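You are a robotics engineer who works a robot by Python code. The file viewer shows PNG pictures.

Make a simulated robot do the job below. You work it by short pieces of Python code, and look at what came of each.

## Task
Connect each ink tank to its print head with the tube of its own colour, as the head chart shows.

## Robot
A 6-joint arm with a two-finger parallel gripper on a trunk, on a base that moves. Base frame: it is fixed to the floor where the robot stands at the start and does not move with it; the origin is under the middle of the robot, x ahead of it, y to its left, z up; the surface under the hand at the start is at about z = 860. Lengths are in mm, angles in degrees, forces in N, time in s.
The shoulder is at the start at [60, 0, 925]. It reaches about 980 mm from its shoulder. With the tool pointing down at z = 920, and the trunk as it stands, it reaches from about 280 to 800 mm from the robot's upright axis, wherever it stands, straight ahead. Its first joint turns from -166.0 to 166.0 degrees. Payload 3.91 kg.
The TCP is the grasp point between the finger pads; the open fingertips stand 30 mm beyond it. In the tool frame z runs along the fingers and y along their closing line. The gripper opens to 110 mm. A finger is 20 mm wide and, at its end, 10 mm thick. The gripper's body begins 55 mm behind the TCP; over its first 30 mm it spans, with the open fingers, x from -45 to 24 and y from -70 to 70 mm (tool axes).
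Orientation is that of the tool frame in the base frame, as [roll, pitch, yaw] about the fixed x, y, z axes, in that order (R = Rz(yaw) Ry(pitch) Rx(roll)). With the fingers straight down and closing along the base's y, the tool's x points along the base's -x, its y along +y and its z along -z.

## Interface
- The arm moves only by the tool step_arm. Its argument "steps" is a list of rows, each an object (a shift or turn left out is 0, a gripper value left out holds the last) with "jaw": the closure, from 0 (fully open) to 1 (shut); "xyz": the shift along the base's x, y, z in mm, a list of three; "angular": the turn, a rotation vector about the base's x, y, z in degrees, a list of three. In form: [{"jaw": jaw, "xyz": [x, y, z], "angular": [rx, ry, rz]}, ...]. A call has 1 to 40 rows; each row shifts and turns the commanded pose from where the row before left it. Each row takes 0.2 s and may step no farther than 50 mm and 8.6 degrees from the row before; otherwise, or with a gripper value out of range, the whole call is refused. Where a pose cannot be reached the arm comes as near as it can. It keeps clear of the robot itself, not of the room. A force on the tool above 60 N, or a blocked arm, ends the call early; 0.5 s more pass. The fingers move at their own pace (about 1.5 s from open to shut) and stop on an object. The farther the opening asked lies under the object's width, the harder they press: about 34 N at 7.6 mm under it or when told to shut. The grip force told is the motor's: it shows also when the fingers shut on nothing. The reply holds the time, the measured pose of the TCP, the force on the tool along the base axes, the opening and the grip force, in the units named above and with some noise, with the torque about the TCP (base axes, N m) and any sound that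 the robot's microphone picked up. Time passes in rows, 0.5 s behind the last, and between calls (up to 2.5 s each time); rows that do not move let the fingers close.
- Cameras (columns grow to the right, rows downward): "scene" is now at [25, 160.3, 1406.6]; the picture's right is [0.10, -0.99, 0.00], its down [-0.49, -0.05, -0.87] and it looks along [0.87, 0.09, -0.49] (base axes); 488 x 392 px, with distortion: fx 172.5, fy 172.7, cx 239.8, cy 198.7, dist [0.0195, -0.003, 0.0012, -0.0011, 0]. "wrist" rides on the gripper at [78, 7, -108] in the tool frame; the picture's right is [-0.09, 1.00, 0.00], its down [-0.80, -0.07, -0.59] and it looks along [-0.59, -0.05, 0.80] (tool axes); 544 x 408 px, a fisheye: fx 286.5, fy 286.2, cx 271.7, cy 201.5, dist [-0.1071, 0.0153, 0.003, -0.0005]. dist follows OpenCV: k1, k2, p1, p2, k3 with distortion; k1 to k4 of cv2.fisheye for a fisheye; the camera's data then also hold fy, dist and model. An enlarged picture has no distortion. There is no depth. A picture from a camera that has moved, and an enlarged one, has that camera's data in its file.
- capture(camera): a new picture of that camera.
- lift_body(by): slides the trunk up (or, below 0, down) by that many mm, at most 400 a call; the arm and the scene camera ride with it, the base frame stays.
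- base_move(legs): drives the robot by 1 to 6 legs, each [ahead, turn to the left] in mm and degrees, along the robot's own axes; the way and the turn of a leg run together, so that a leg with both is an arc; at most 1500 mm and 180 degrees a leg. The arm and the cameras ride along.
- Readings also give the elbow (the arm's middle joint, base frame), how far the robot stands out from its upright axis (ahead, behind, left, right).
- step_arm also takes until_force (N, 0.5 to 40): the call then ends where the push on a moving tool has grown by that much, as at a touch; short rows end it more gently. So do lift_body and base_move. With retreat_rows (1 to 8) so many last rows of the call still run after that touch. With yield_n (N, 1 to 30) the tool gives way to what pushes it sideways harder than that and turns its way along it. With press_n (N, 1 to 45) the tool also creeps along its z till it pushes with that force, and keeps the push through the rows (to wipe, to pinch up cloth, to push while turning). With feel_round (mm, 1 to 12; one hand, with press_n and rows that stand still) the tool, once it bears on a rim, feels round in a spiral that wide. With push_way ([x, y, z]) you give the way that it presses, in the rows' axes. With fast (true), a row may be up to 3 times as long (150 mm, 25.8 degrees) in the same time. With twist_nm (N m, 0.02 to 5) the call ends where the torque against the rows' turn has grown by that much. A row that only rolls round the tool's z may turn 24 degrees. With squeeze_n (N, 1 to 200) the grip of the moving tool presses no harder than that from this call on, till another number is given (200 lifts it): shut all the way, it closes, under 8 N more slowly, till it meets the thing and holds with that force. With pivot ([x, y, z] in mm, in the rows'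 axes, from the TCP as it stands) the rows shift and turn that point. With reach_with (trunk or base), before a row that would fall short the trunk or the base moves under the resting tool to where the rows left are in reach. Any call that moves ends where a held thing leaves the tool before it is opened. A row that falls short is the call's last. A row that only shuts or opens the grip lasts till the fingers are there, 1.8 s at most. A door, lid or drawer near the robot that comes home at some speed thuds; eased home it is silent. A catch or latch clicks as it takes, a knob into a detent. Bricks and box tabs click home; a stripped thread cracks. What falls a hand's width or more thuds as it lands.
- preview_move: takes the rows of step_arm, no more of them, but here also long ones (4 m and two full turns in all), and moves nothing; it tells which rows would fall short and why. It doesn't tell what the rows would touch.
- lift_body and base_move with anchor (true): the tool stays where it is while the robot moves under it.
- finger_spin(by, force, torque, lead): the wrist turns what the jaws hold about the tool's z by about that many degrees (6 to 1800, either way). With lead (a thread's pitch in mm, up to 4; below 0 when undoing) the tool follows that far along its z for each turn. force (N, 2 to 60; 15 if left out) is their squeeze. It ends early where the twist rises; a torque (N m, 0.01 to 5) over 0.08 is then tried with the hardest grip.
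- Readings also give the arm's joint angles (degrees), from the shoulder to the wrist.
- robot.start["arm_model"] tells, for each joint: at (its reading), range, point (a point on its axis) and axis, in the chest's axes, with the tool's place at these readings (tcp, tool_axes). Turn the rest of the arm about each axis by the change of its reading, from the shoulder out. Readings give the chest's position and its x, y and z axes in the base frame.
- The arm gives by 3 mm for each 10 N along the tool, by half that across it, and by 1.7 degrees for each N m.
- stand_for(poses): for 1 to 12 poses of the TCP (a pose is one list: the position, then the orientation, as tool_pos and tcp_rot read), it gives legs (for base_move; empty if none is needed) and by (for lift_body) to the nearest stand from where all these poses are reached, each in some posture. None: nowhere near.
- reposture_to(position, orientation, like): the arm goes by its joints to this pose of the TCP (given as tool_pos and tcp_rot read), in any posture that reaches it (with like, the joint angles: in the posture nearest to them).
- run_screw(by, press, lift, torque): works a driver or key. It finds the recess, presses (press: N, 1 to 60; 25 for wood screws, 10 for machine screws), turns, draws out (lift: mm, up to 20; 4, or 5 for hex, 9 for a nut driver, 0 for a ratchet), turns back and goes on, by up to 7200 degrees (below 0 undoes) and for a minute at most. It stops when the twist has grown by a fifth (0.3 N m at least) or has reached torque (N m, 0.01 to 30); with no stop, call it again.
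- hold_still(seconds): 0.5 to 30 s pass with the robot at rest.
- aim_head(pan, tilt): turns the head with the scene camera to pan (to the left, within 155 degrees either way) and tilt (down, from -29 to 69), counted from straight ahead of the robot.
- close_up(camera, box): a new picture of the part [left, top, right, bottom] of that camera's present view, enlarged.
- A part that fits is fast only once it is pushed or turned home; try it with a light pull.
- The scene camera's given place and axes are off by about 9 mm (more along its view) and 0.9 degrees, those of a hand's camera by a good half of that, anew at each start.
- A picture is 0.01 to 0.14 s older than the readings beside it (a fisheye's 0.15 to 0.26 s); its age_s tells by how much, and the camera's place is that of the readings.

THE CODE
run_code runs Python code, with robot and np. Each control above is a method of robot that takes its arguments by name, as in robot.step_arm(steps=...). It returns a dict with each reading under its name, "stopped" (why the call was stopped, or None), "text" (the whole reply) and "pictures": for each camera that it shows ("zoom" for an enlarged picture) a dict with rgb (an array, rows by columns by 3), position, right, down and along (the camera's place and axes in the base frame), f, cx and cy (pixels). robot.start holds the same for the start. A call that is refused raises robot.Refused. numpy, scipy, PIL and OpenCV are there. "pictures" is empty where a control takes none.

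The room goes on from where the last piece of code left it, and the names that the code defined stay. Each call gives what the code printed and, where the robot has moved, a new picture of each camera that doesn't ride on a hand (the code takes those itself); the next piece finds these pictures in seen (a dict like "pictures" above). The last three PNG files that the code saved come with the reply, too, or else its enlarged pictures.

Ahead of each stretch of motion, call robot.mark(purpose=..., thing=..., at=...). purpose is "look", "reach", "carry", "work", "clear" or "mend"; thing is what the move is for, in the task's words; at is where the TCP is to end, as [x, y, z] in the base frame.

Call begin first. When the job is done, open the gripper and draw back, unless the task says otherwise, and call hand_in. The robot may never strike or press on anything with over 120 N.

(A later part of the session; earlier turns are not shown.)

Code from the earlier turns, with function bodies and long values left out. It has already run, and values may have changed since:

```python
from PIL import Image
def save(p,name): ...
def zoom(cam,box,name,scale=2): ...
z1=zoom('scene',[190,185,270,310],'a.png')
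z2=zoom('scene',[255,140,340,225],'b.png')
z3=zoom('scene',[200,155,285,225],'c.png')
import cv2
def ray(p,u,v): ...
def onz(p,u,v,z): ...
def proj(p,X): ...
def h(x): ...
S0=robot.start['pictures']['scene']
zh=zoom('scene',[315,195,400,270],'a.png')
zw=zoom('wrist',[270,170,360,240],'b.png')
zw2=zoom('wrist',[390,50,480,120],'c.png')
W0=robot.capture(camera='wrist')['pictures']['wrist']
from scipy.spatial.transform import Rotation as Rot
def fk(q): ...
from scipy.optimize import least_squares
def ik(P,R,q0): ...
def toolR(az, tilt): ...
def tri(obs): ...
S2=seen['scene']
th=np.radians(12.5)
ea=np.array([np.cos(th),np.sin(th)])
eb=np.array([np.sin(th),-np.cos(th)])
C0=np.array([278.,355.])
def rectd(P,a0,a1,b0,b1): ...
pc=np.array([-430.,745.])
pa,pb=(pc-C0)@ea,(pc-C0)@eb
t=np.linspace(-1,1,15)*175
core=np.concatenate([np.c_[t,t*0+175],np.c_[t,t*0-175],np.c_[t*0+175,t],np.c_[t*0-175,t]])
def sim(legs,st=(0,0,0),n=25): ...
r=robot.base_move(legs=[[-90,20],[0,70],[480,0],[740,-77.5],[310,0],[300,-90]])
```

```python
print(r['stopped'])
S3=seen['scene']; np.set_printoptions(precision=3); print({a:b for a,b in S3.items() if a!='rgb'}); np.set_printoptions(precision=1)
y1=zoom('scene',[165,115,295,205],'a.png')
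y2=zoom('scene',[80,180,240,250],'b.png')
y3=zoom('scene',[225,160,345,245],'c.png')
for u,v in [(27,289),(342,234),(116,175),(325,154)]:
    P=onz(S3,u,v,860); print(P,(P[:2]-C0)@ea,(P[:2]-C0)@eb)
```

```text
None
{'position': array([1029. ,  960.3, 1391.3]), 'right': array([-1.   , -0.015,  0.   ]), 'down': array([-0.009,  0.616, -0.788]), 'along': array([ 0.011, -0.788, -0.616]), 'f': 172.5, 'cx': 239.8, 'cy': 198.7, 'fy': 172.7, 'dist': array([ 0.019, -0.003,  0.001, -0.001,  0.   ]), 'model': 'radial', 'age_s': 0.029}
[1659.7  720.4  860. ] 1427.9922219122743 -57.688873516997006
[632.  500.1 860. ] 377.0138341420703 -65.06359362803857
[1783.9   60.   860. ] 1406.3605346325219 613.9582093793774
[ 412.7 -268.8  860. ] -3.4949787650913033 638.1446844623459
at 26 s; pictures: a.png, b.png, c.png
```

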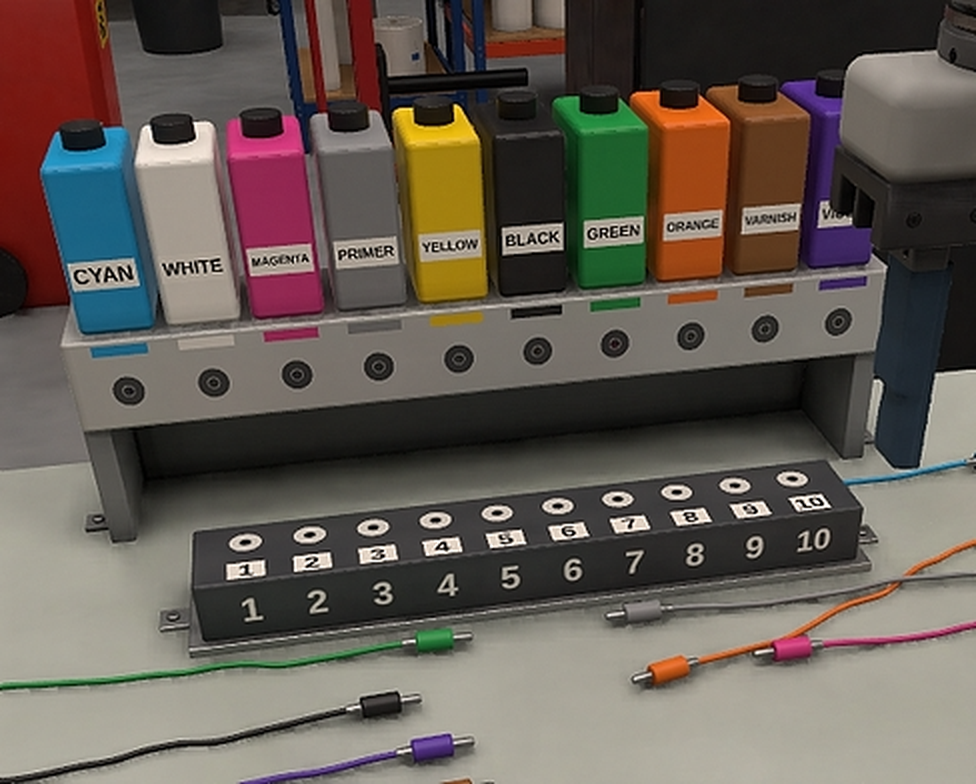

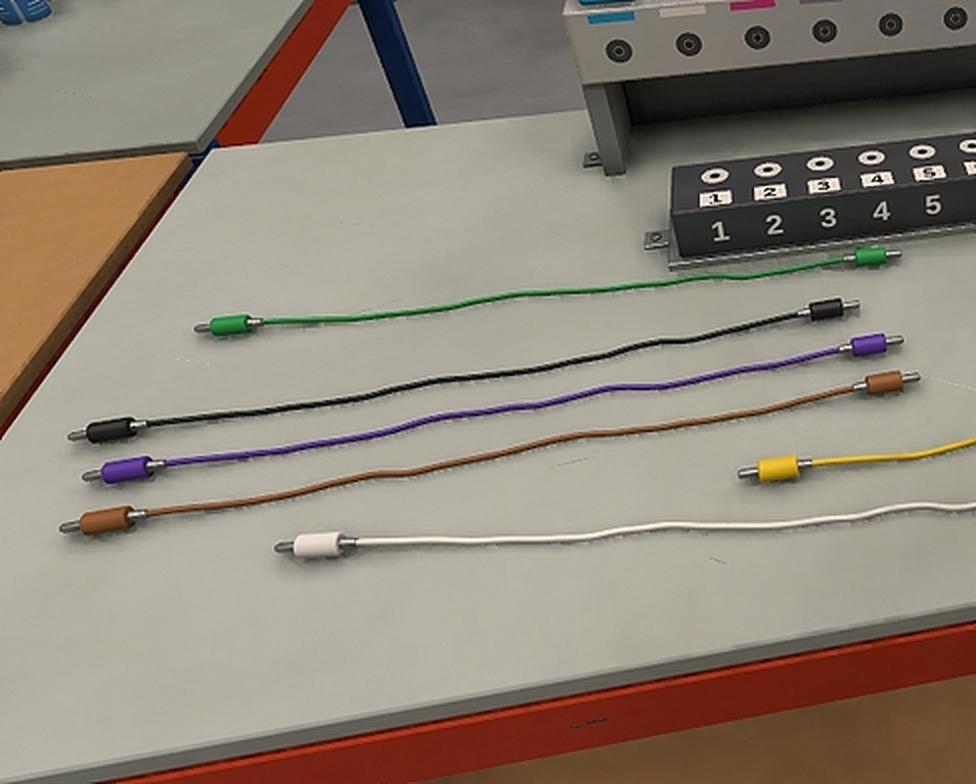

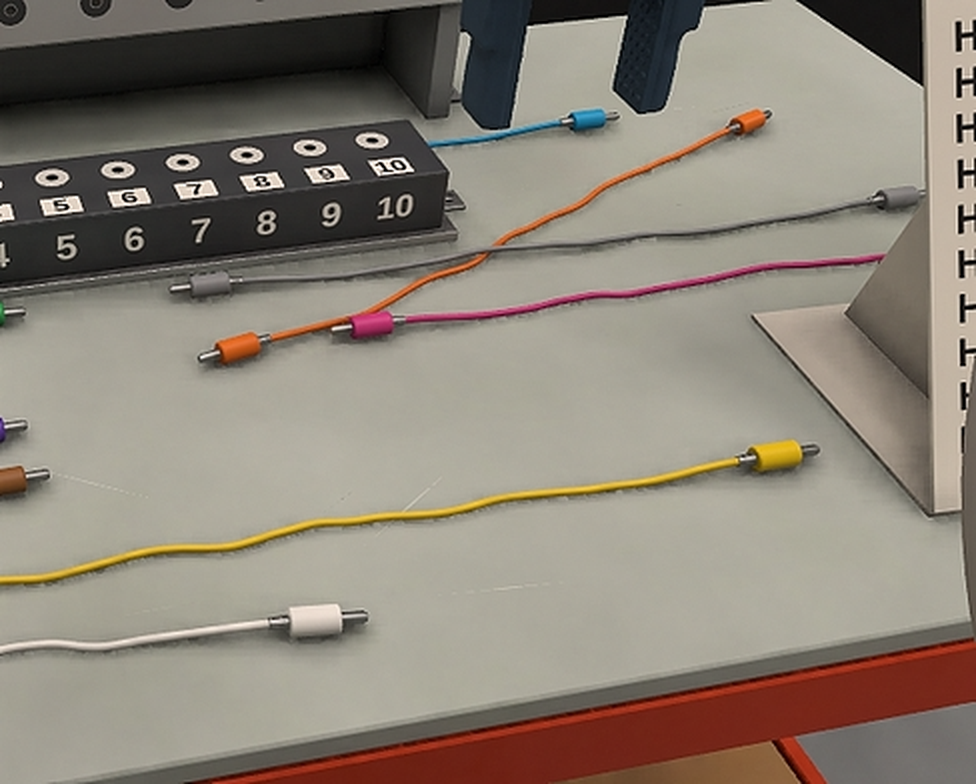

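```python
def pose_of(r):
    return np.array(r['tool_pos'],float),Rot.from_euler('xyz',r['tcp_rot'],degrees=True).as_matrix()
rr=robot.capture(camera='wrist'); W1=rr['pictures']['wrist']; print(rr.keys()); print(rr['text'])
Image.fromarray(W1['rgb']).resize((1088,816),Image.LANCZOS).save('a.png')
wf=zoom('wrist',[190,110,360,260],'b.png')
sf=zoom('scene',[265,125,335,180],'c.png')
P3,R3=pose_of(r); r3=r
np.set_printoptions(precision=4)
print(R3.T@(W1['position']-P3),R3.T@W1['right'],R3.T@W1['down'],R3.T@W1['along'])
np.set_printoptions(precision=1)
for sx in (-10,10):
  for y in (-32.2,-22.2,22.2,32.2):
    X=P3+R3@[sx,y,30]; print(sx,y,proj(wf,X)[0]*2+.5,proj(sf,X)[0]*2+.5)
```

```text
dict_keys(['stopped', 'text', 'taken', 'pictures'])
taken
[  77.6437    7.9216 -108.9647] [-0.087   0.9962 -0.0001] [-0.7999 -0.0699 -0.596 ] [-0.5937 -0.0519  0.8031]
-10 -32.2 [194.3 555.5] [459.6 506.6]
-10 -22.2 [294.2 548.2] [414.  511.1]
-10 22.2 [745.6 514.7] [207.8 531.4]
-10 32.2 [849.1 507.1] [160.5 536.1]
10 -32.2 [150.1 373.7] [506.9 550.5]
10 -22.2 [257.6 365.1] [459.9 555.3]
10 22.2 [744.  326.3] [247.6 577. ]
10 32.2 [855.6 317.4] [198.8 581.9]
at 26 s; pictures: a.png, b.png, c.png
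```

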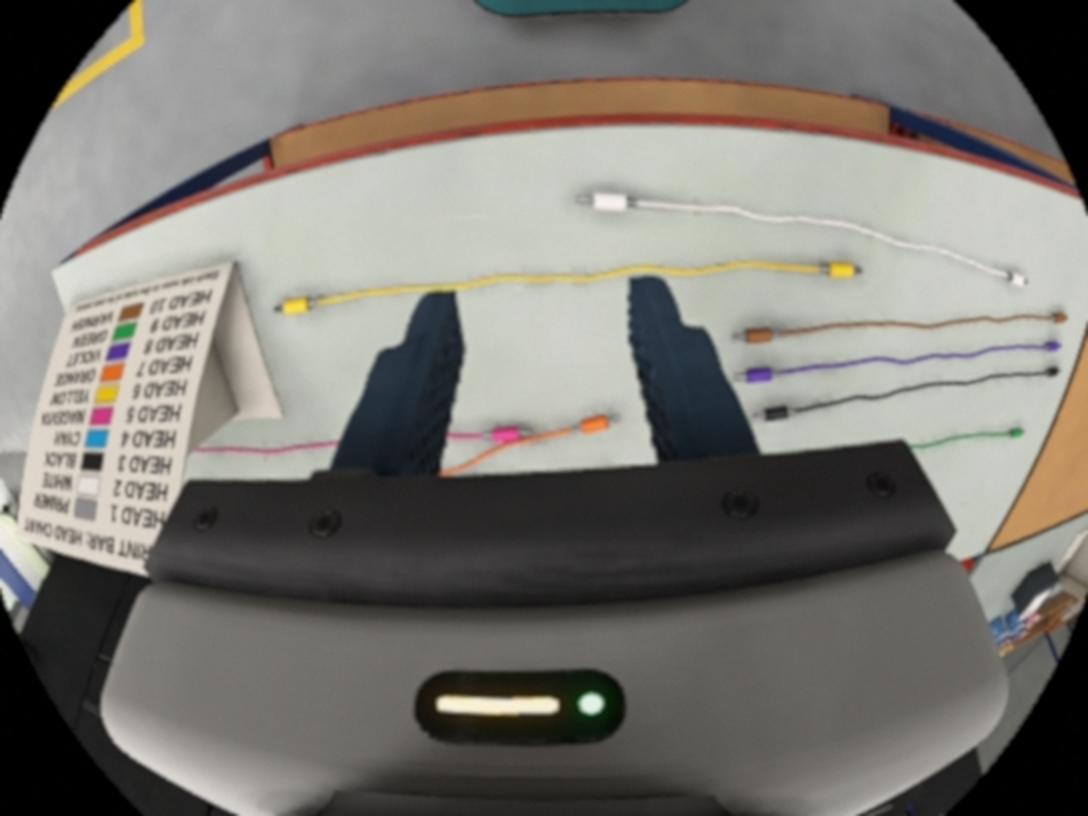

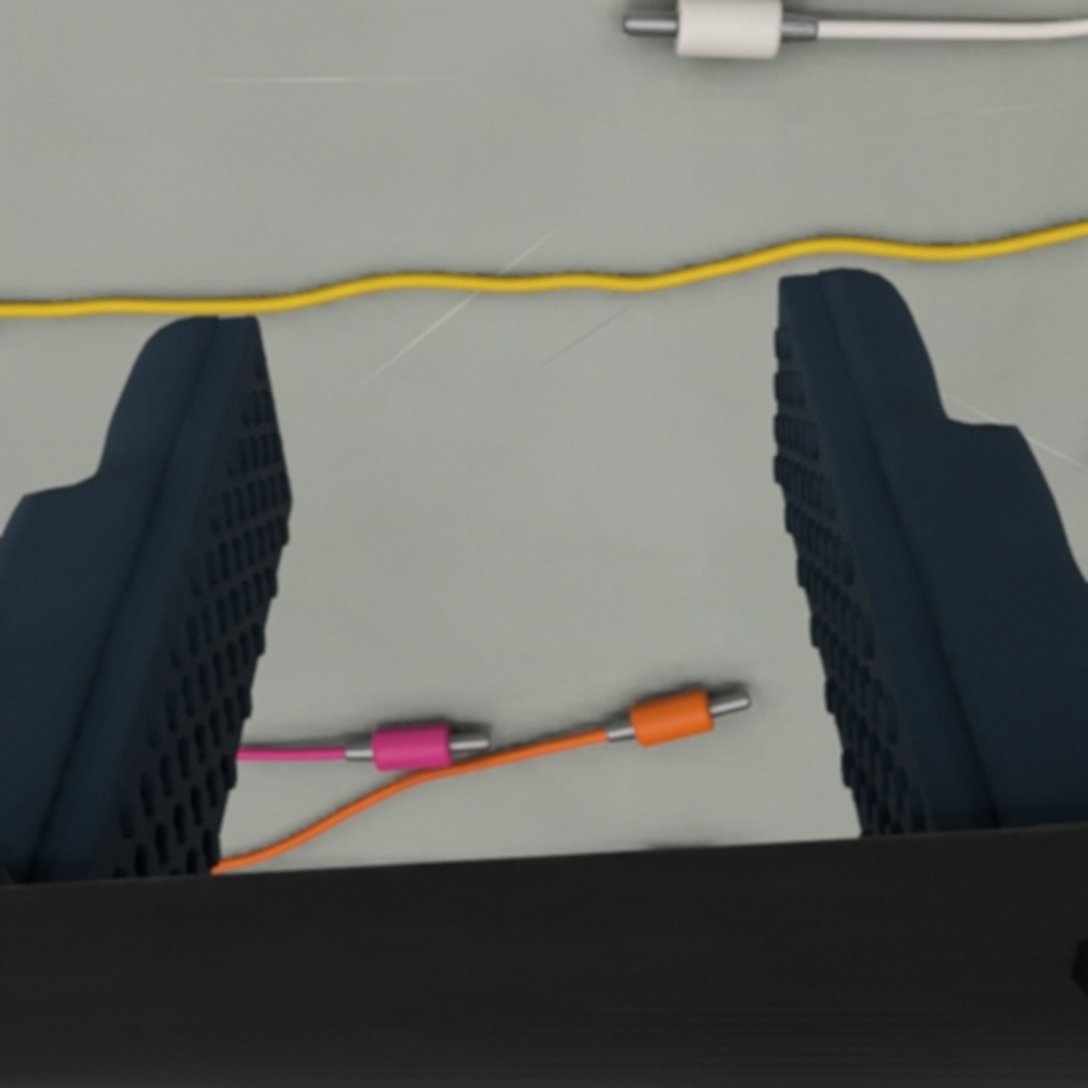

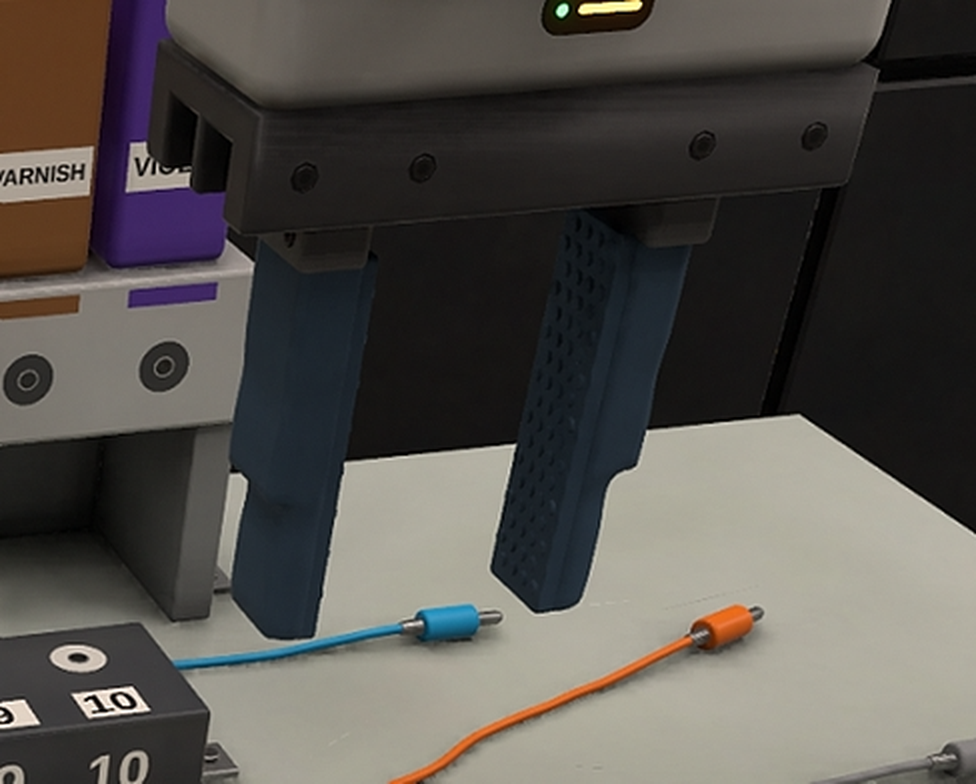

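```python
import time
# hand-picked correspondences (pixels of the 2x pictures)
OBS=[]  # (kind, stand, pic, name, u, v)
def add(kind,st,p,d,sc=True):
    for n,(u,v) in d.items(): OBS.append((kind,st,p,n,h(u) if sc else u,h(v) if sc else v))
add('s',0,z3,dict(whL=(224,215),whR=(123,527),yeL=(234,363),brL=(283,157),brR=(344,408),viL=(337,152),viR=(414,400),bkL=(385,139),bkR=(487,378),grL=(515,148),grR=(596,400),orL=(521,521),maL=(556,602),gyL=(648,513),cyL=(830,380),
   H1=(686,257),H3=(718,308),H5=(753,367),H7=(793,434),H10=(866,556)))
add('s',0,z2,dict(H1=(146,350),H5=(200,440),H10=(294,596),T1=(259,229),T3=(302,277),T5=(354,333),T7=(417,400),T10=(539,531)))
add('s',0,z1,dict(maR=(770,651),gyR=(821,502),cyR=(955,307)))
add('w',0,zw,dict(orR=(476,579))); add('w',0,zw2,dict(maR=(376,652)))
add('s',1,y1,dict(H1=(245,542),H3=(373,527),H5=(497,513),H7=(618,499),H10=(792,479),T1=(128,391),T3=(296,374),T5=(458,358),T7=(614,343),T10=(837,321),grR=(434,640),bkR=(380,705),viR=(432,747),gyL=(642,612),orL=(669,670),maL=(792,648)))
add('s',1,y2,dict(grL=(230,325),bkL=(111,430),viL=(127,470),brL=(106,520),whL=(318,545),yeL=(778,468),brR=(884,382)))
add('s',1,y3,dict(whR=(315,620),yeR=(775,456),cyR=(588,120),orR=(750,122),gyR=(898,197)))
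add('w',1,wf,dict(whR=(729,26),maL=(411,747),orL=(671,718)))
add('w',1,W1,dict(yeL=(842,270),yeR=(296,305),brR=(759,335),viR=(759,375),bkR=(776,413),whL=(1016,278),grL=(1016,432)))
# finger corners, tool frame
FOBS=[('w',wf,P3,R3,(10,-22.25,30),h(257),h(317)),('w',wf,P3,R3,(10,22.25,30),h(780),h(277)),('w',wf,P3,R3,(-10,-22.25,30),h(291),h(500)),('w',wf,P3,R3,(-10,22.25,30),h(776),h(468)),
      ('s',sf,P3,R3,(10,22.25,30),h(315),h(637)),('s',sf,P3,R3,(10,-22.25,30),h(535),h(612)),('s',sf,P3,R3,(-10,-22.25,30),h(490),h(570))]
P0,R0=pose_of(robot.start)
FOBS+=[('s',zh,P0,R0,(10,55,30),h(165),h(665)),('s',zh,P0,R0,(10,-55,30),h(600),h(699)),('s',zh,P0,R0,(-10,-55,30),h(563),h(647))]
MOUNT={}
def corr(p,e,base=None):
    # e: shift and rotation in the unzoomed camera's axes
    q=dict(p); A=p['A']
    dR=Rot.from_rotvec(A@np.radians(e[3:6])).as_matrix()
    q['position']=np.array(p['position'])+A@e[:3]
    for k in ('right','down','along'): q[k]=dR@np.array(p[k])
    return q
def axes(p): return np.c_[p['right'],p['down'],p['along']]
for p in (z1,z2,z3,zh): p['A']=axes(S0)
for p in (zw,zw2): p['A']=axes(W0)
for p in (y1,y2,y3,sf): p['A']=axes(S3)
for p in (wf,W1): p['A']=axes(W1)
names=sorted({o[3] for o in OBS}); 
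def init(n):
    o=[o for o in OBS if o[3]==n][0]; return onz(o[2],o[4],o[5],{'H':900,'T':960}.get(n[0],868))
X0=np.array([init(n) for n in names])
def res(x,det=False):
    es,ew,bo,zt=x[:6],x[6:12],x[12:15],x[15:18]; X=x[18:].reshape(-1,2)
    out=[]; Rb=Rot.from_euler('z',bo[2],degrees=True).as_matrix()
    for kind,st,p,n,u,v in OBS:
        Q=np.r_[X[names.index(n)],zt[{'H':1,'T':2}.get(n[0],0)]]
        if st==0: Q=Rb@Q+[bo[0],bo[1],0]
        out.append((proj(corr(p,es if kind=='s' else ew),Q)[0]-[u,v])/0.7)
    for kind,p,P,R,l,u,v in FOBS:
        out.append((proj(corr(p,es if kind=='s' else ew),P+R@l)[0]-[u,v])/3)
    if det: return out
    return np.r_[np.concatenate(out),es[:3]/9,es[3:]/.9,ew[:3]/5,ew[3:]/.5,bo/[30,30,2]]
sol=least_squares(res,np.r_[np.zeros(15),868,900,960,X0[:,:2].ravel()],loss='soft_l1')
x=sol.x; np.set_printoptions(precision=2); print('scene',x[:6],'wrist',x[6:12],'base',x[12:15],'z',x[15:18]); np.set_printoptions(precision=1)
print(np.array(res(x,True)).T)
PT={n:np.r_[x[18+2*i:20+2*i],x[15+{'H':1,'T':2}.get(n[0],0)]] for i,n in enumerate(names)}
ES,EW=x[:6].copy(),x[6:12].copy()
S3['A']=axes(S3)
for u,v in [(27,289),(342,234),(116,175),(325,154)]:
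    P=onz(corr(S3,ES),u,v,x[15]-8); print(P,(P[:2]-C0)@ea,(P[:2]-C0)@eb)
hd=np.radians(-77.3); 
for n in names:
    d=PT[n][:2]-[897.5,949.4]; print(n,PT[n],'robot frame',np.array([d@[np.cos(hd),np.sin(hd)],d@[-np.sin(hd),np.cos(hd)]]))
```

```text
scene [-4.37 -4.94 -1.97  0.81 -1.23  0.1 ] wrist [-1.47  2.35  6.72 -0.43  0.05 -0.35] base [ 6.71  8.38 -0.11] z [864.51 911.17 986.98]
[[ 0.2  0.  -0.  -0.1  0.  -0.6  0.  -0.1 -0.2  0.1 -0.   0.5 -0.5 -0.3 -0.   0.3  0.2 -0.2  0.1  0.1 -0.1  0.4 -0.  -0.   0.2  0.2  0.1  0.2  0.5 -0.4 -0.2
  -0.   0.2  0.2 -0.   0.1  0.   0.5 -0.2 -0.   0.1  0.2  0.5 -0.1  0.4  0.1 -0.1 -0.3 -0.4 -0.1 -0.   0.   0.1  0.1 -0.2  0.  -1.5  0.3 -0.7  0.3 -0.6 -0.4
  -0.1 -0.  -1.   0.6  0.2  0.3  0.7  0.6 -0.1  0.8 -1.1  1.3 -0.8  1.  -0.1 -0.4  0.7 -0.2 -0.3]
 [ 0.1  0.1 -0.5 -0.7  0.3 -0.4  0.3  0.1 -0.2  0.3  0.1  0.2  0.2  0.1  0.  -0.2  0.1 -0.3 -0.1 -0.4 -0.3  0.1 -0.3  1.1  0.1 -0.4 -0.6 -1.   0.4  0.7  1.8
   0.1  0.2  0.7  0.5  0.4  0.3  0.1 -0.2  0.4  0.5  0.3  0.5 -0.1 -0.4 -0.  -1.  -0.3  0.1  0.1 -0.2 -0.6 -0.   0.1 -0.   0.4 -0.3  0.3 -0.1 -0.1 -0.3 -0.2
   0.4 -0.6 -0.2  0.5  0.4 -0.   0.2 -0.1  0.  -1.1 -0.8  0.8  0.7 -0.1  0.2 -0.3 -0.1 -0.1 -0.9]]
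[1702.1  712.   856.5] 1467.5854692766688 -40.27634860419154
[644.9 476.7 856.5] 384.58886444004867 -39.43165259402631
[1860.     6.1  856.5] 1469.0010911764336 683.0344188690369
[ 425.5 -327.6  856.5] -3.775577587215292 698.3011866936405
H1 [1294.   155.7  911.2] robot frame [861.5 212.3]
H10 [888.7  57.8 911.2] robot frame [ 867.9 -204.6]
H3 [1204.3  133.4  911.2] robot frame [863.5 119.9]
H5 [1114.2  112.1  911.2] robot frame [864.4  27.3]
H7 [1023.9   90.4  911.2] robot frame [865.8 -65.5]
T1 [1391.4   62.6  987. ] robot frame [973.7 286.9]
T10 [845.3 -69.  987. ] robot frame [ 982.  -274.8]
T3 [1270.2   33.7  987. ] robot frame [975.2 162.3]
T5 [1148.8    4.3  987. ] robot frame [977.2  37.3]
T7 [1027.3  -25.2  987. ] robot frame [979.3 -87.6]
bkL [1674.9  429.1  864.5] robot frame [678.5 644. ]
bkR [1181.9  284.2  864.5] robot frame [711.5 131.2]
brL [1621.2  511.4  864.5] robot frame [586.4 609.7]
brR [1126.5  371.   864.5] robot frame [614.6  96.2]
cyL [1199.9   57.6  864.5] robot frame [936.5  99. ]
cyR [700.4 -64.7 864.5] robot frame [ 946.  -415.2]
grL [1659.1  310.2  864.5] robot frame [791.  602.5]
grR [1154.4  209.8  864.5] robot frame [778.  88.]
gyL [1006.3  171.3  864.5] robot frame [783.  -64.9]
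gyR [504.6  53.8 864.5] robot frame [ 787.3 -580.1]
maL [902.9 217.1 864.5] robot frame [ 715.6 -155.8]
maR [401.5  89.7 864.5] robot frame [ 729.6 -672.9]
orL [989.4 243.1 864.5] robot frame [709.2 -65.6]
orR [572.8 -61.7 864.5] robot frame [ 914.9 -539. ]
viL [1637.5  466.8  864.5] robot frame [633.5 615.8]
viR [1142.7  327.5  864.5] robot frame [660.6 102.5]
whL [1470.6  529.2  864.5] robot frame [535.9 466.7]
whR [959.8 471.4 864.5] robot frame [480.  -44.3]
yeL [1190.2  458.   864.5] robot frame [543.7 177.5]
yeR [688.4 343.1 864.5] robot frame [ 545.5 -337.2]
at 26 s; pictures: none, as the robot has not moved
```

```python
def rf(P,r=r3):
    hd=np.radians(r['robot x, y, heading'][2]); d=np.array(P)[:2]-np.array(r['chest position'])[:2]
    return np.array([d@[np.cos(hd),np.sin(hd)],d@[-np.sin(hd),np.cos(hd)],P[2]])
for u,v in [(200,205),(400,148),(640,125),(860,136),(1000,168)]: print('edge',rf(onz(corr(W1,EW),h(u),h(v),857)))
Y1=corr(y1,ES)
for n,(u,v,z) in dict(barFL=(193,586,911),barBL=(193,531,911),barFR=(862,508,911),barBR=(829,461,911),flFL=(190,657,857),flFR=(872,570,857),legL=(110,541,857),legR=(864,456,857)).items(): print(n,rf(onz(Y1,h(u),h(v),z)))
def onplane(p,u,v,P,n):
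    o,d=ray(p,u,v); return o+d*((P-o)@n)/(d@n)
tn=np.cross(PT['T1']-PT['T10'],[0,0,1]); tn/=np.linalg.norm(tn); print(tn,np.degrees(np.arctan2(tn[1],tn[0])))
for n,(u,v) in dict(rackTL=(62,346),rackBL=(82,430),rackTR=(884,272),rackBR=(878,350),tankTL=(41,165),tankBL=(76,333)).items(): print(n,rf(onplane(Y1,h(u),h(v),PT['T1'],tn)))
Y3=corr(y3,ES)
for n,(u,v,z) in dict(chF=(930,515,857),chB=(752,317,857)).items(): print(n,rf(onz(Y3,h(u),h(v),z)))
t7=zoom('scene',[238,148,254,162],'a.png',1)
```

```text
edge [ 422. -423.  857.]
edge [ 416.6 -209.5  857. ]
edge [415.2 -15.7 857. ]
edge [408.3 191.9 857. ]
edge [405.1 403.7 857. ]
barFL [810.6 249.1 911. ]
barBL [887.1 251.7 911. ]
barFR [ 814.9 -238.9  911. ]
barBR [ 890.9 -241.   911. ]
flFL [803.8 260.8 857. ]
flFR [ 811.1 -252.7  857. ]
legL [981.6 330.4 857. ]
legR [ 990.1 -316.1  857. ]
[ 0.2 -1.   0. ] -76.44820649328318
rackTL [ 972.5  326.7 1026. ]
rackBL [972.5 327.9 959.4]
rackTR [ 983.1 -307.9 1025. ]
rackBR [ 983.1 -312.1  958.9]
tankTL [ 972.8  310.4 1151.5]
tankBL [ 972.7  314.9 1034.7]
chF [ 492.1 -398.3  857. ]
chB [ 682.1 -403.8  857. ]
at 26 s; pictures: a.png
```

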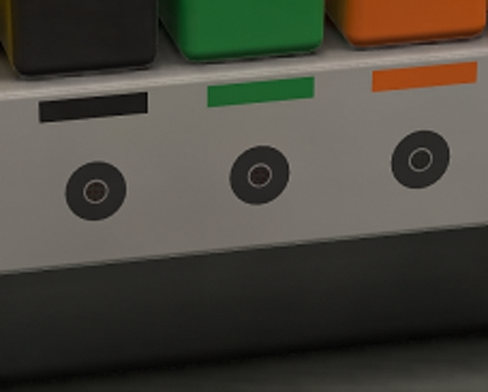

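```python
robot.mark(purpose='reach',thing='front of the table with the tubes',at=[927,399,1204])
r=robot.base_move(legs=[[125,0]]); print(r['text'],r['stopped']); r4=r
W2=robot.capture(camera='wrist')['pictures']['wrist']; W2['A']=axes(W2)
Image.fromarray(W2['rgb']).resize((1088,816),Image.LANCZOS).save('a.png')
```

```text
time: 27.3
tool_pos: [924.5, 395.3, 1203.7]
tcp_rot: [-179.9, 0.0, 102.5]
force: [-0.3, -0.3, -0.4]
ft_torque: [0.04, -0.02, -0.01]
gripper_width: 44.5
gripper_force: 0.1
joint angles: [14.6, -4.4, 0.0, 87.4, 0.0, 97.0, -14.5]
elbow: [937.4, 756.3, 1327.3]
trunk travel left (down, up): [-350.0, 260.0]
robot x, y, heading: [924.1, 822.8, -77.1]
stands out: [466.0, 260.0, 263.0, 263.0]
chest position: [923.5, 824.2, 924.8]
chest axes: [[0.2182, -0.9759, -0.0005], [0.9759, 0.2182, 0.0], [0.0001, -0.0005, 1.0]]
head pan, tilt: [-11.9, 38.0] None
at 27 s; pictures: scene, a.png
```

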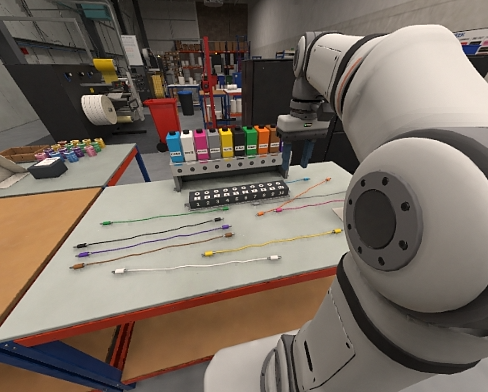

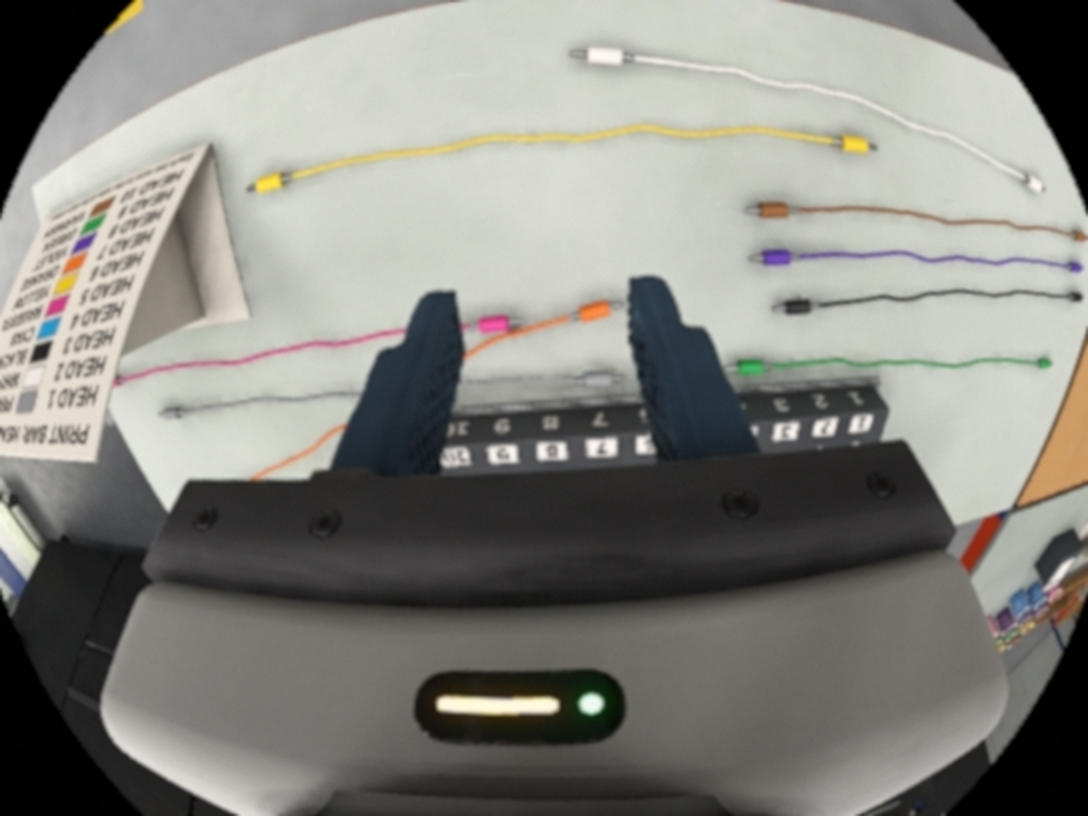

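```python
ps=[robot.capture(camera='wrist')['pictures']['wrist'] for i in range(4)]
np.set_printoptions(precision=4)
for p in ps: print(p['position'],p['along'],p['right'])
ps=[robot.capture(camera='scene')['pictures']['scene'] for i in range(3)]
for p in ps: print(p['position'],p['along'],p['right'])
np.set_printoptions(precision=2)
# work frame: X toward the tanks, Y left
HW=-76.45; RW=Rot.from_euler('z',HW,degrees=True).as_matrix(); OW=np.array([923.5,824.2,0])
def toW(P): return RW.T@(np.array(P,float)-OW)
def toB(P): return RW@np.array(P,float)+OW
def picW(p,A,cam):
    q=dict(p); q['position']=toW(p['position'])
    for k in ('right','down','along'): q[k]=RW.T@np.array(p[k])
    q['A']=A if A is not None else axes(q); q['cam']=cam
    return q
def cal(p): return corr(p,ES if p['cam']=='scene' else EW)
FULL={}
def snap(cam):
    FULL[cam]=picW(robot.capture(camera=cam)['pictures'][cam],None,cam); return FULL[cam]
def zat(cam,X,half):
    """raw enlarged picture round the point X (work frame), half = half width in mm; call snap first"""
    F=FULL[cam]; c=cal(F); X=np.array(X,float)
    d=X-c['position']; d/=np.linalg.norm(d); e1=np.cross(F['A'][:,1],d); e1/=np.linalg.norm(e1); e2=np.cross(d,e1)
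    k=0.8 if cam=='scene' else 1
    uv=proj(c,[X,X+e1*half,X-e1*half,X+e2*half*k,X-e2*half*k]); u,v=uv[0]
    du=abs(uv[1,0]-uv[2,0])/2; dv=abs(uv[3,1]-uv[4,1])/2
    H,Wd=F['rgb'].shape[:2]
    box=[max(0,u-du),max(0,v-dv),min(Wd-1,u+du),min(H-1,v+dv)]
    p=robot.close_up(camera=cam,box=[float(round(b)) for b in box])['pictures']['zoom']
    return picW(p,F['A'],cam)
from scipy import ndimage as ndi
def samp(img,uv):
    uv=np.asarray(uv); sh=uv.shape[:-1]; uv=uv.reshape(-1,2)
    if img.ndim==2: return ndi.map_coordinates(img,[uv[:,1],uv[:,0]],order=1,mode='nearest').reshape(sh)
    return np.stack([ndi.map_coordinates(img[...,c],[uv[:,1],uv[:,0]],order=1,mode='nearest') for c in range(img.shape[2])],-1).reshape(sh+(-1,))
def fit_sock(p,X,kind,rad,rng=4):
    """centre of a socket's ring in its own plane; returns point, pixel, score, radius"""
    c=cal(p); g=ndi.gaussian_filter(p['rgb'].astype(float).mean(2),0.7)
    e1,e2,sg=((np.array([1.,0,0]),np.array([0,1.,0]),1) if kind=='H' else (np.array([0,0,1.]),np.array([0,1.,0]),-1))
    a=np.linspace(0,2*np.pi,72,endpoint=False); U=np.outer(np.cos(a),e1)+np.outer(np.sin(a),e2)
    def sc(x):
        Q=X+x[0]*e1+x[1]*e2; uv=proj(c,Q+U*x[2]); t=np.roll(uv,-1,0)-np.roll(uv,1,0); n=np.c_[t[:,1],-t[:,0]]; n/=np.linalg.norm(n,axis=1)[:,None]
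        n*=np.sign(((uv-uv.mean(0))*n).sum())
        return -np.mean(sg*(samp(g,uv-n*1.0)-samp(g,uv+n*1.0)))
    best=min(((sc([i,j,rad]),i,j) for i in np.arange(-rng,rng+.1,1) for j in np.arange(-rng,rng+.1,1)))
    from scipy.optimize import minimize
    x0=np.array([best[1],best[2],rad]); s=minimize(sc,x0,method='Nelder-Mead',options=dict(initial_simplex=np.r_[[x0],x0+np.eye(3)*.5],xatol=.01,fatol=.01))
    Q=X+s.x[0]*e1+s.x[1]*e2
    return Q,proj(c,Q)[0],-s.fun,s.x[2]
SK={}
for i in range(10):
    SK['H%d'%(i+1)]=toW(PT['H1']+(PT['H10']-PT['H1'])*i/9); SK['T%d'%(i+1)]=toW(PT['T1']+(PT['T10']-PT['T1'])*i/9)
snap('scene'); DB=[]
for n in ['H%d'%i for i in range(1,11)]+['T%d'%i for i in range(1,11)]:
    p=zat('scene',SK[n],150); Q,uv,s,rad=fit_sock(p,SK[n],n[0],12,6); print(n,SK[n],Q,round(s),round(rad,2)); SK[n]=Q
    DB.append(({k:v for k,v in p.items() if k!='rgb'},n,uv))
print(p['f'])
Image.fromarray(p['rgb']).save('a.png')
```

```text
[ 915.6  472.1 1312.8] [ 0.0788 -0.5881 -0.805 ] [0.9915 0.1308 0.0016]
[ 915.6  472.1 1312.8] [ 0.0788 -0.5881 -0.805 ] [0.9915 0.1308 0.0016]
[ 915.6  472.1 1312.8] [ 0.0788 -0.5881 -0.805 ] [0.9915 0.1308 0.0016]
[ 915.6  472.1 1312.8] [ 0.0788 -0.5881 -0.805 ] [0.9915 0.1308 0.0016]
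[1055.   834.  1391.3] [ 0.0097 -0.7877 -0.616 ] [-0.9999 -0.0124  0.0001]
[1055.   834.  1391.3] [ 0.0097 -0.7877 -0.616 ] [-0.9999 -0.0124  0.0001]
[1055.   834.  1391.3] [ 0.0097 -0.7877 -0.616 ] [-0.9999 -0.0124  0.0001]
H1 [736.73 203.56 911.17] [736.96 202.84 911.17] 112 11.57
H2 [736.76 157.23 911.17] [737.   156.79 911.17] 111 11.56
H3 [736.78 110.9  911.17] [737.27 110.31 911.17] 113 11.55
H4 [736.8   64.58 911.17] [737.18  64.16 911.17] 113 11.56
H5 [736.83  18.25 911.17] [736.91  17.71 911.17] 113 11.6
H6 [736.85 -28.08 911.17] [736.63 -28.54 911.17] 109 11.61
H7 [736.88 -74.41 911.17] [736.58 -74.89 911.17] 110 11.56
H8 [ 736.9  -120.73  911.17] [ 736.69 -120.85  911.17] 112 11.55
H9 [ 736.92 -167.06  911.17] [ 736.62 -167.51  911.17] 110 11.57
H10 [ 736.95 -213.39  911.17] [ 736.77 -213.67  911.17] 111 11.59
T1 [850.   276.48 986.98] [850.   275.09 986.36] 65 11.48
T2 [850.   214.06 986.98] [850.   212.83 986.18] 66 11.5
T3 [850.   151.64 986.98] [850.   150.63 986.59] 64 11.46
T4 [850.01  89.21 986.98] [850.01  87.92 986.46] 64 11.46
T5 [850.01  26.79 986.98] [850.01  25.67 986.43] 62 11.47
T6 [850.01 -35.63 986.98] [850.01 -36.82 986.46] 63 11.51
T7 [850.01 -98.06 986.98] [850.01 -99.27 986.44] 63 11.43
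T8 [ 850.01 -160.48  986.98] [ 850.01 -161.85  986.37] 63 11.5
T9 [ 850.02 -222.9   986.98] [ 850.02 -224.44  986.31] 63 11.48
T10 [ 850.02 -285.33  986.98] [ 850.02 -276.58  983.65] 20 1.05
1506.5
at 27 s; pictures: a.png
```

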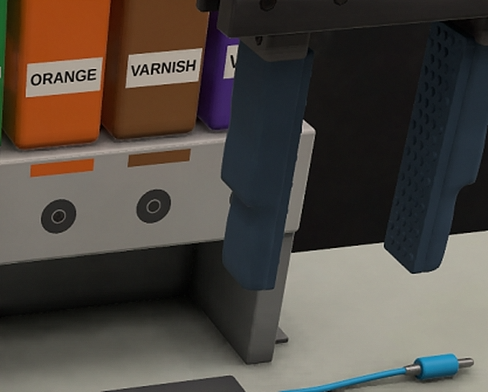

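```python
DB=[d for d in DB if d[1]!='T10']; SK['T10']=SK['T9']+(SK['T9']-SK['T1'])/8
from scipy.optimize import minimize
from PIL import ImageDraw
DIM=dict(r=7.7,L=26.,rp=3.0,Lp=16.,rf=3.6,Lf=10.)
def unit(v): v=np.array(v,float); return v/np.linalg.norm(v)
def axis_of(az,el=0): az,el=np.radians([az,el]); return np.array([np.cos(az)*np.cos(el),np.sin(az)*np.cos(el),np.sin(el)])
def plug_edges(cam,C,p,D=None):
    """silhouette points with points a bit outside of them, and their part index"""
    D=D or DIM; o=cam['position']; v=o-C; vp=v-(v@p)*p; d=np.linalg.norm(vp); w=vp/d; s=np.cross(p,w)
    P=[];N=[];K=[]
    def side(r,t0,t1,n,k,r1=None):
        for t,rr in zip(np.linspace(t0,t1,n),np.linspace(r,r1 or r,n)):
            ca=rr/d; sa=np.sqrt(1-ca*ca)
            for sg in (1,-1):
                nn=ca*w+sg*sa*s; P.append(C+t*p+rr*nn); N.append(nn); K.append(k)
    hL=D['L']/2
    side(D['r'],-hL+1.5,hL-1.5,12,0)
    for e in (1,-1):
        facing=(v@p-e*hL)*e>0
        for a in np.radians([-70,-58,-46,-34,34,46,58,70]):
            nn=(-1 if facing else 1)*np.cos(a)*w+np.sin(a)*s
            P.append(C+e*(hL-.25)*p+(D['r']-.3)*nn); N.append(e*p*1.0 if abs(v@p)/np.linalg.norm(v)<.5 else unit(nn+e*p)); K.append(1)
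    cot=(v@p)/d
    t0=hL+1+max(0,-cot)*D['r']*.95 if cot<0 else hL+1+cot*D['r']*.9
    if t0<hL+D['Lp']-D['rp']-1: side(D['rp'],t0,hL+D['Lp']-D['rp'],6,2)
    T=C+(hL+D['Lp']-D['rp'])*p; vv=unit(o-T); f=unit(p-(p@vv)*vv); g=np.cross(vv,f)
    for a in np.radians([-60,-30,0,30,60]):
        nn=np.cos(a)*f+np.sin(a)*g; P.append(T+D['rp']*nn); N.append(nn); K.append(3)
    t0=hL+1+abs(cot)*D['r']*.9
    if t0<hL+D['Lf']-1: side(D['rf']-(t0-hL)*.07,-t0,-hL-D['Lf']+.5,4,4,D['rf']-.65)
    return np.array(P),np.array(N),np.array(K)
def lab(p,sig):
    key='lab%.1f'%sig
    if key not in p:
        L=cv2.cvtColor(p['rgb'].astype(np.float32)/255,cv2.COLOR_RGB2Lab)*np.array([1,1.5,1.5],np.float32)
        p[key]=cv2.GaussianBlur(L,(0,0),sig)
    return p[key]
def plug_score(pics,C,p,sig,D=None,mask=None):
    tot=0
    for pic,c in pics:
        P,N,K=plug_edges(c,C,p,D)
        if mask is not None:
            m=mask(c,P,K); P,N,K=P[m],N[m],K[m]
        uv=proj(c,P); n=proj(c,P+N*.3)-uv; n/=np.linalg.norm(n,axis=1)[:,None]+1e-9
        L=lab(pic,sig); dd=np.linalg.norm(samp(L,uv-n*sig)-samp(L,uv+n*sig),axis=1)
        tot+=np.mean(np.sqrt(dd+1))
    return tot/len(pics)
def nm(f,x0,st,tol=.02):
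    x0=np.array(x0,float); s=minimize(f,x0,method='Nelder-Mead',options=dict(initial_simplex=np.r_[[x0],x0+np.diag(st)],xatol=tol,fatol=1e-3,maxfev=500)); return s.x,-s.fun
def fit_lying(pics,C,az,rng=6,arng=12,D=None,freez=False):
    pc=[(p,cal(p)) for p in pics]; C=np.array(C,float)
    pxmm=pics[0]['f']/np.linalg.norm(pc[0][1]['position']-C); sg=round(max(1.,pxmm*.9),1)
    f=lambda x,s:-plug_score(pc,C+[x[0],x[1],x[3] if len(x)>3 else 0],axis_of(az+x[2]),s,D)
    g=np.arange(-rng,rng+.1,2)
    cand=sorted((f([i,j,k],sg),i,j,k) for i in g for j in g for k in np.arange(-arng,arng+.1,12))[:3]
    x,s=max((nm(lambda x:f(x,sg),c[1:],[1,1,4],.1) for c in cand),key=lambda t:t[1])
    if freez: x=np.r_[x,0]
    x,s=nm(lambda x:f(x,1.0),x,[.4,.4,1.5,.5][:len(x)])
    return C+[x[0],x[1],x[3] if freez else 0],az+x[2],s
def overlay(p,C=None,ax=None,pts=None,size=None,crop=None):
    im=Image.fromarray(p['rgb']); c=cal(p); k=2; im=im.resize((im.width*k,im.height*k),Image.BICUBIC); d=ImageDraw.Draw(im)
    if C is not None:
        for u,v in proj(c,plug_edges(c,np.array(C),ax)[0])*k+.5: d.ellipse([u-1.2,v-1.2,u+1.2,v+1.2],fill=(255,0,0))
    if pts is not None:
        for u,v in proj(c,pts)*k+.5: d.line([u-7,v,u+7,v],fill=(0,255,255)); d.line([u,v-7,u,v+7],fill=(0,255,255))
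    if crop:
        Q=np.array(C if C is not None else pts[0]); u,v=proj(c,Q)[0]*k; w=crop*k*p['f']/((Q-c['position'])@c['along']); im=im.crop([int(u-w),int(v-w),int(u+w),int(v+w)])
    if size: im=im.resize((size,int(size*im.height/im.width)),Image.LANCZOS)
    return im
def sheet(ims,name,cols=5):
    w=max(i.width for i in ims); hh=max(i.height for i in ims); rows=-(-len(ims)//cols)
    S=Image.new('RGB',(w*min(cols,len(ims)),hh*rows))
    for i,m in enumerate(ims): S.paste(m,((i%cols)*w,(i//cols)*hh))
    S.save(name)
snap('wrist'); PL={}; ims=[]
t0=time.time()
for n,az in dict(whR=-91,yeL=90,yeR=-90,brR=-88,viR=-88,bkR=-85,grR=-91,orL=105,maL=90,gyL=90).items():
    C=toW(PT[n]); ps=[zat('scene',C,80),zat('wrist',C,45)]
    C2,az2,s=fit_lying(ps,C,az,4,0,freez=True); PL[n]=(C2,az2); print(n,C,C2,round(az2,1),round(s,2))
    for p in ps:
        ims.append(overlay(p,C2,axis_of(az2),size=200,crop=35))
        c1,a1,s1=fit_lying([p],C2,az2,0,0); DB.append(({k:v for k,v in p.items() if k[:3] not in('rgb','lab')},n,proj(cal(p),c1)[0]))
sheet(ims,'a.png',6); print(time.time()-t0)
```

```text
whR [351.51 -47.36 864.51] [351.31 -46.5  864.11] -97.0 2.46
yeL [418.51 173.52 864.51] [421.12 172.93 863.87] 89.1 3.36
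yeR [ 412.59 -341.23  864.51] [ 414.71 -339.15  861.91] -90.0 3.75
brR [488.18  91.17 864.51] [488.65  90.56 862.87] -87.5 2.9
viR [534.22  96.74 864.51] [535.21  95.96 865.62] -90.2 2.97
bkR [585.55 124.64 864.51] [587.07 123.99 862.64] -87.0 2.75
grR [651.43  80.5  864.51] [651.38  79.27 867.23] -92.6 3.28
orL [580.36 -72.05 864.51] [580.81 -71.68 863.13] 103.0 3.63
maL [ 585.4  -162.3   864.51] [ 587.75 -161.4   860.98] 90.5 3.88
gyL [654.15 -72.44 864.51] [649.87 -72.36 864.98] 89.5 2.43
42.19025683403015
at 27 s; pictures: a.png
```

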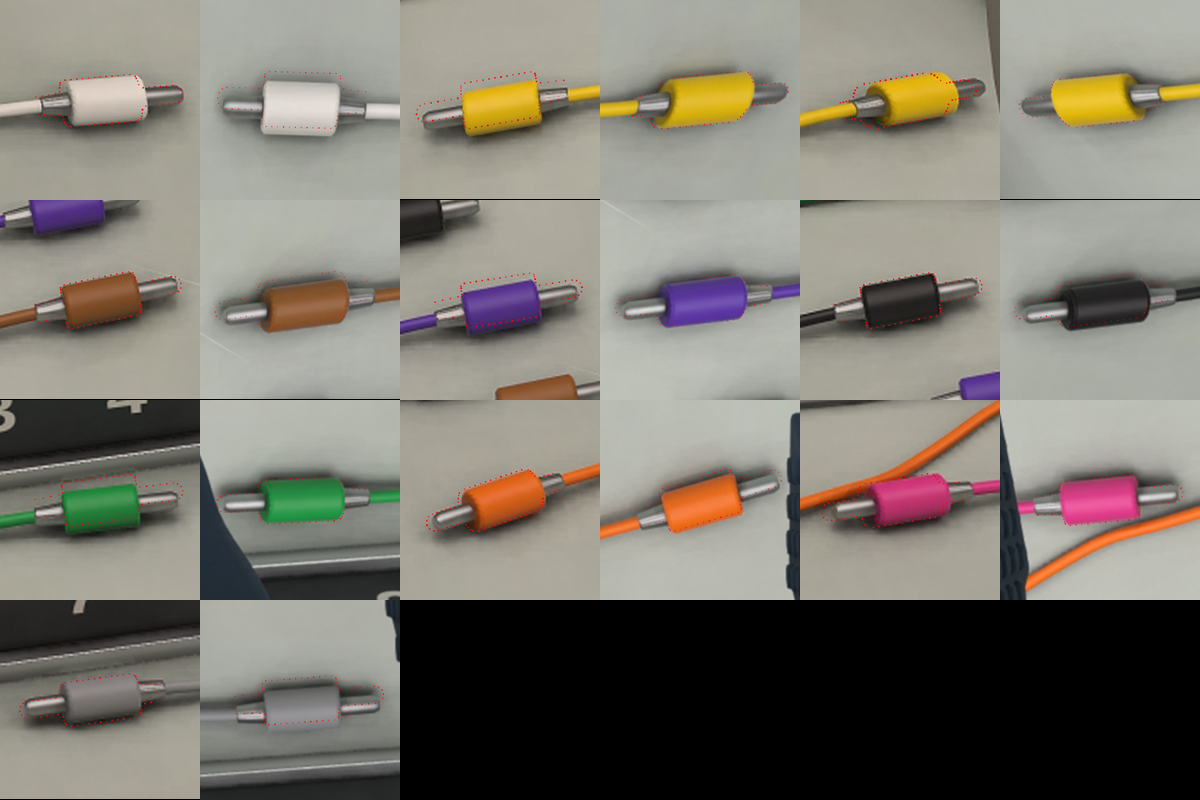

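```python
def strip(p): return {k:v for k,v in p.items() if k[:3] not in('rgb','lab')}
DB=[d for d in DB if d[1][0] in 'HT']
KEEP={}; ims=[]
for n in PL:
    C,az=PL[n]; C=np.r_[C[:2],864.5]; ps=[zat('scene',C,80),zat('wrist',C,45)]; KEEP[n]=[]
    for p in ps:
        c1,a1,s1=fit_lying([p],C,az,4,0); KEEP[n].append((p,c1,a1))
    print(n,*[(k[1],round(k[2],1)) for k in KEEP[n]])
for n in ('yeL','orL','maL','viR','grR'):
    p,C,az=KEEP[n][1]; pc=[(p,cal(p))]
    def f(x): 
        D=dict(DIM,r=x[3],L=x[4],rp=x[5],Lp=x[6]); return -plug_score(pc,C+[x[0],x[1],0],axis_of(az+x[2]),1.0,D)
    x,s=nm(f,[0,0,0,7.7,26,3,16],[.3,.3,1,.3,.5,.3,.7]); x,s=nm(f,x,[.3,.3,1,.3,.5,.3,.7]); print(n,x,s)
sheet([overlay(k[0],k[1],axis_of(k[2]),size=200,crop=35) for n in KEEP for k in KEEP[n]],'a.png',6)
for rr,w in ((robot.start,W0),(r3,W1),(r4,W2)):
    P,R=pose_of(rr); np.set_printoptions(precision=4); print(R.T@(w['position']-P),R.T@w['right'],R.T@w['along'])
np.set_printoptions(precision=2)
```

```text
whR (array([350.84, -47.9 , 864.5 ]), np.float64(-97.1)) (array([353.73, -46.88, 864.5 ]), np.float64(-98.2))
yeL (array([417.48, 172.56, 864.5 ]), np.float64(89.5)) (array([420.99, 172.46, 864.5 ]), np.float64(89.2))
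yeR (array([ 412.89, -340.71,  864.5 ]), np.float64(-90.3)) (array([ 414.45, -337.27,  864.5 ]), np.float64(-90.3))
brR (array([487.22,  90.69, 864.5 ]), np.float64(-87.7)) (array([489.74,  90.9 , 864.5 ]), np.float64(-90.0))
viR (array([533.05,  96.12, 864.5 ]), np.float64(-87.8)) (array([536.13,  96.74, 864.5 ]), np.float64(-88.1))
bkR (array([584.49, 123.75, 864.5 ]), np.float64(-85.0)) (array([587.34, 124.38, 864.5 ]), np.float64(-89.5))
grR (array([650.35,  79.53, 864.5 ]), np.float64(-92.2)) (array([653.25,  80.35, 864.5 ]), np.float64(-92.7))
orL (array([579.4 , -72.22, 864.5 ]), np.float64(102.7)) (array([581.46, -71.07, 864.5 ]), np.float64(102.6))
maL (array([ 583.86, -161.97,  864.5 ]), np.float64(91.1)) (array([ 585.82, -160.78,  864.5 ]), np.float64(90.4))
gyL (array([646.95, -72.34, 864.5 ]), np.float64(89.2)) (array([651.54, -72.08, 864.5 ]), np.float64(92.8))
yeL [-0.03  0.75 -0.05  7.34 25.47  3.09 15.09] 4.626430034637451
orL [ 0.04 -0.01 -0.13  7.27 25.92  3.14 17.89] 4.75610876083374
maL [ 0.04 -0.14 -0.04  7.36 25.75  3.23 14.48] 4.488829612731934
viR [ 0.1   0.15  0.15  7.27 25.51  3.18 14.85] 4.407017230987549
grR [ 0.01  0.07 -0.07  7.38 25.56  3.16 16.79] 4.192760467529297
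[  77.113     7.2    -107.2348] [-0.0881  0.9961 -0.    ] [-0.5911 -0.0522  0.8049]
[  77.6437    7.9216 -108.9647] [-0.087   0.9962 -0.0001] [-0.5937 -0.0519  0.8031]
[  76.9058    7.7431 -109.1137] [-0.0869  0.9963 -0.0033] [-0.5912 -0.049   0.8051]
at 27 s; pictures: a.png
```

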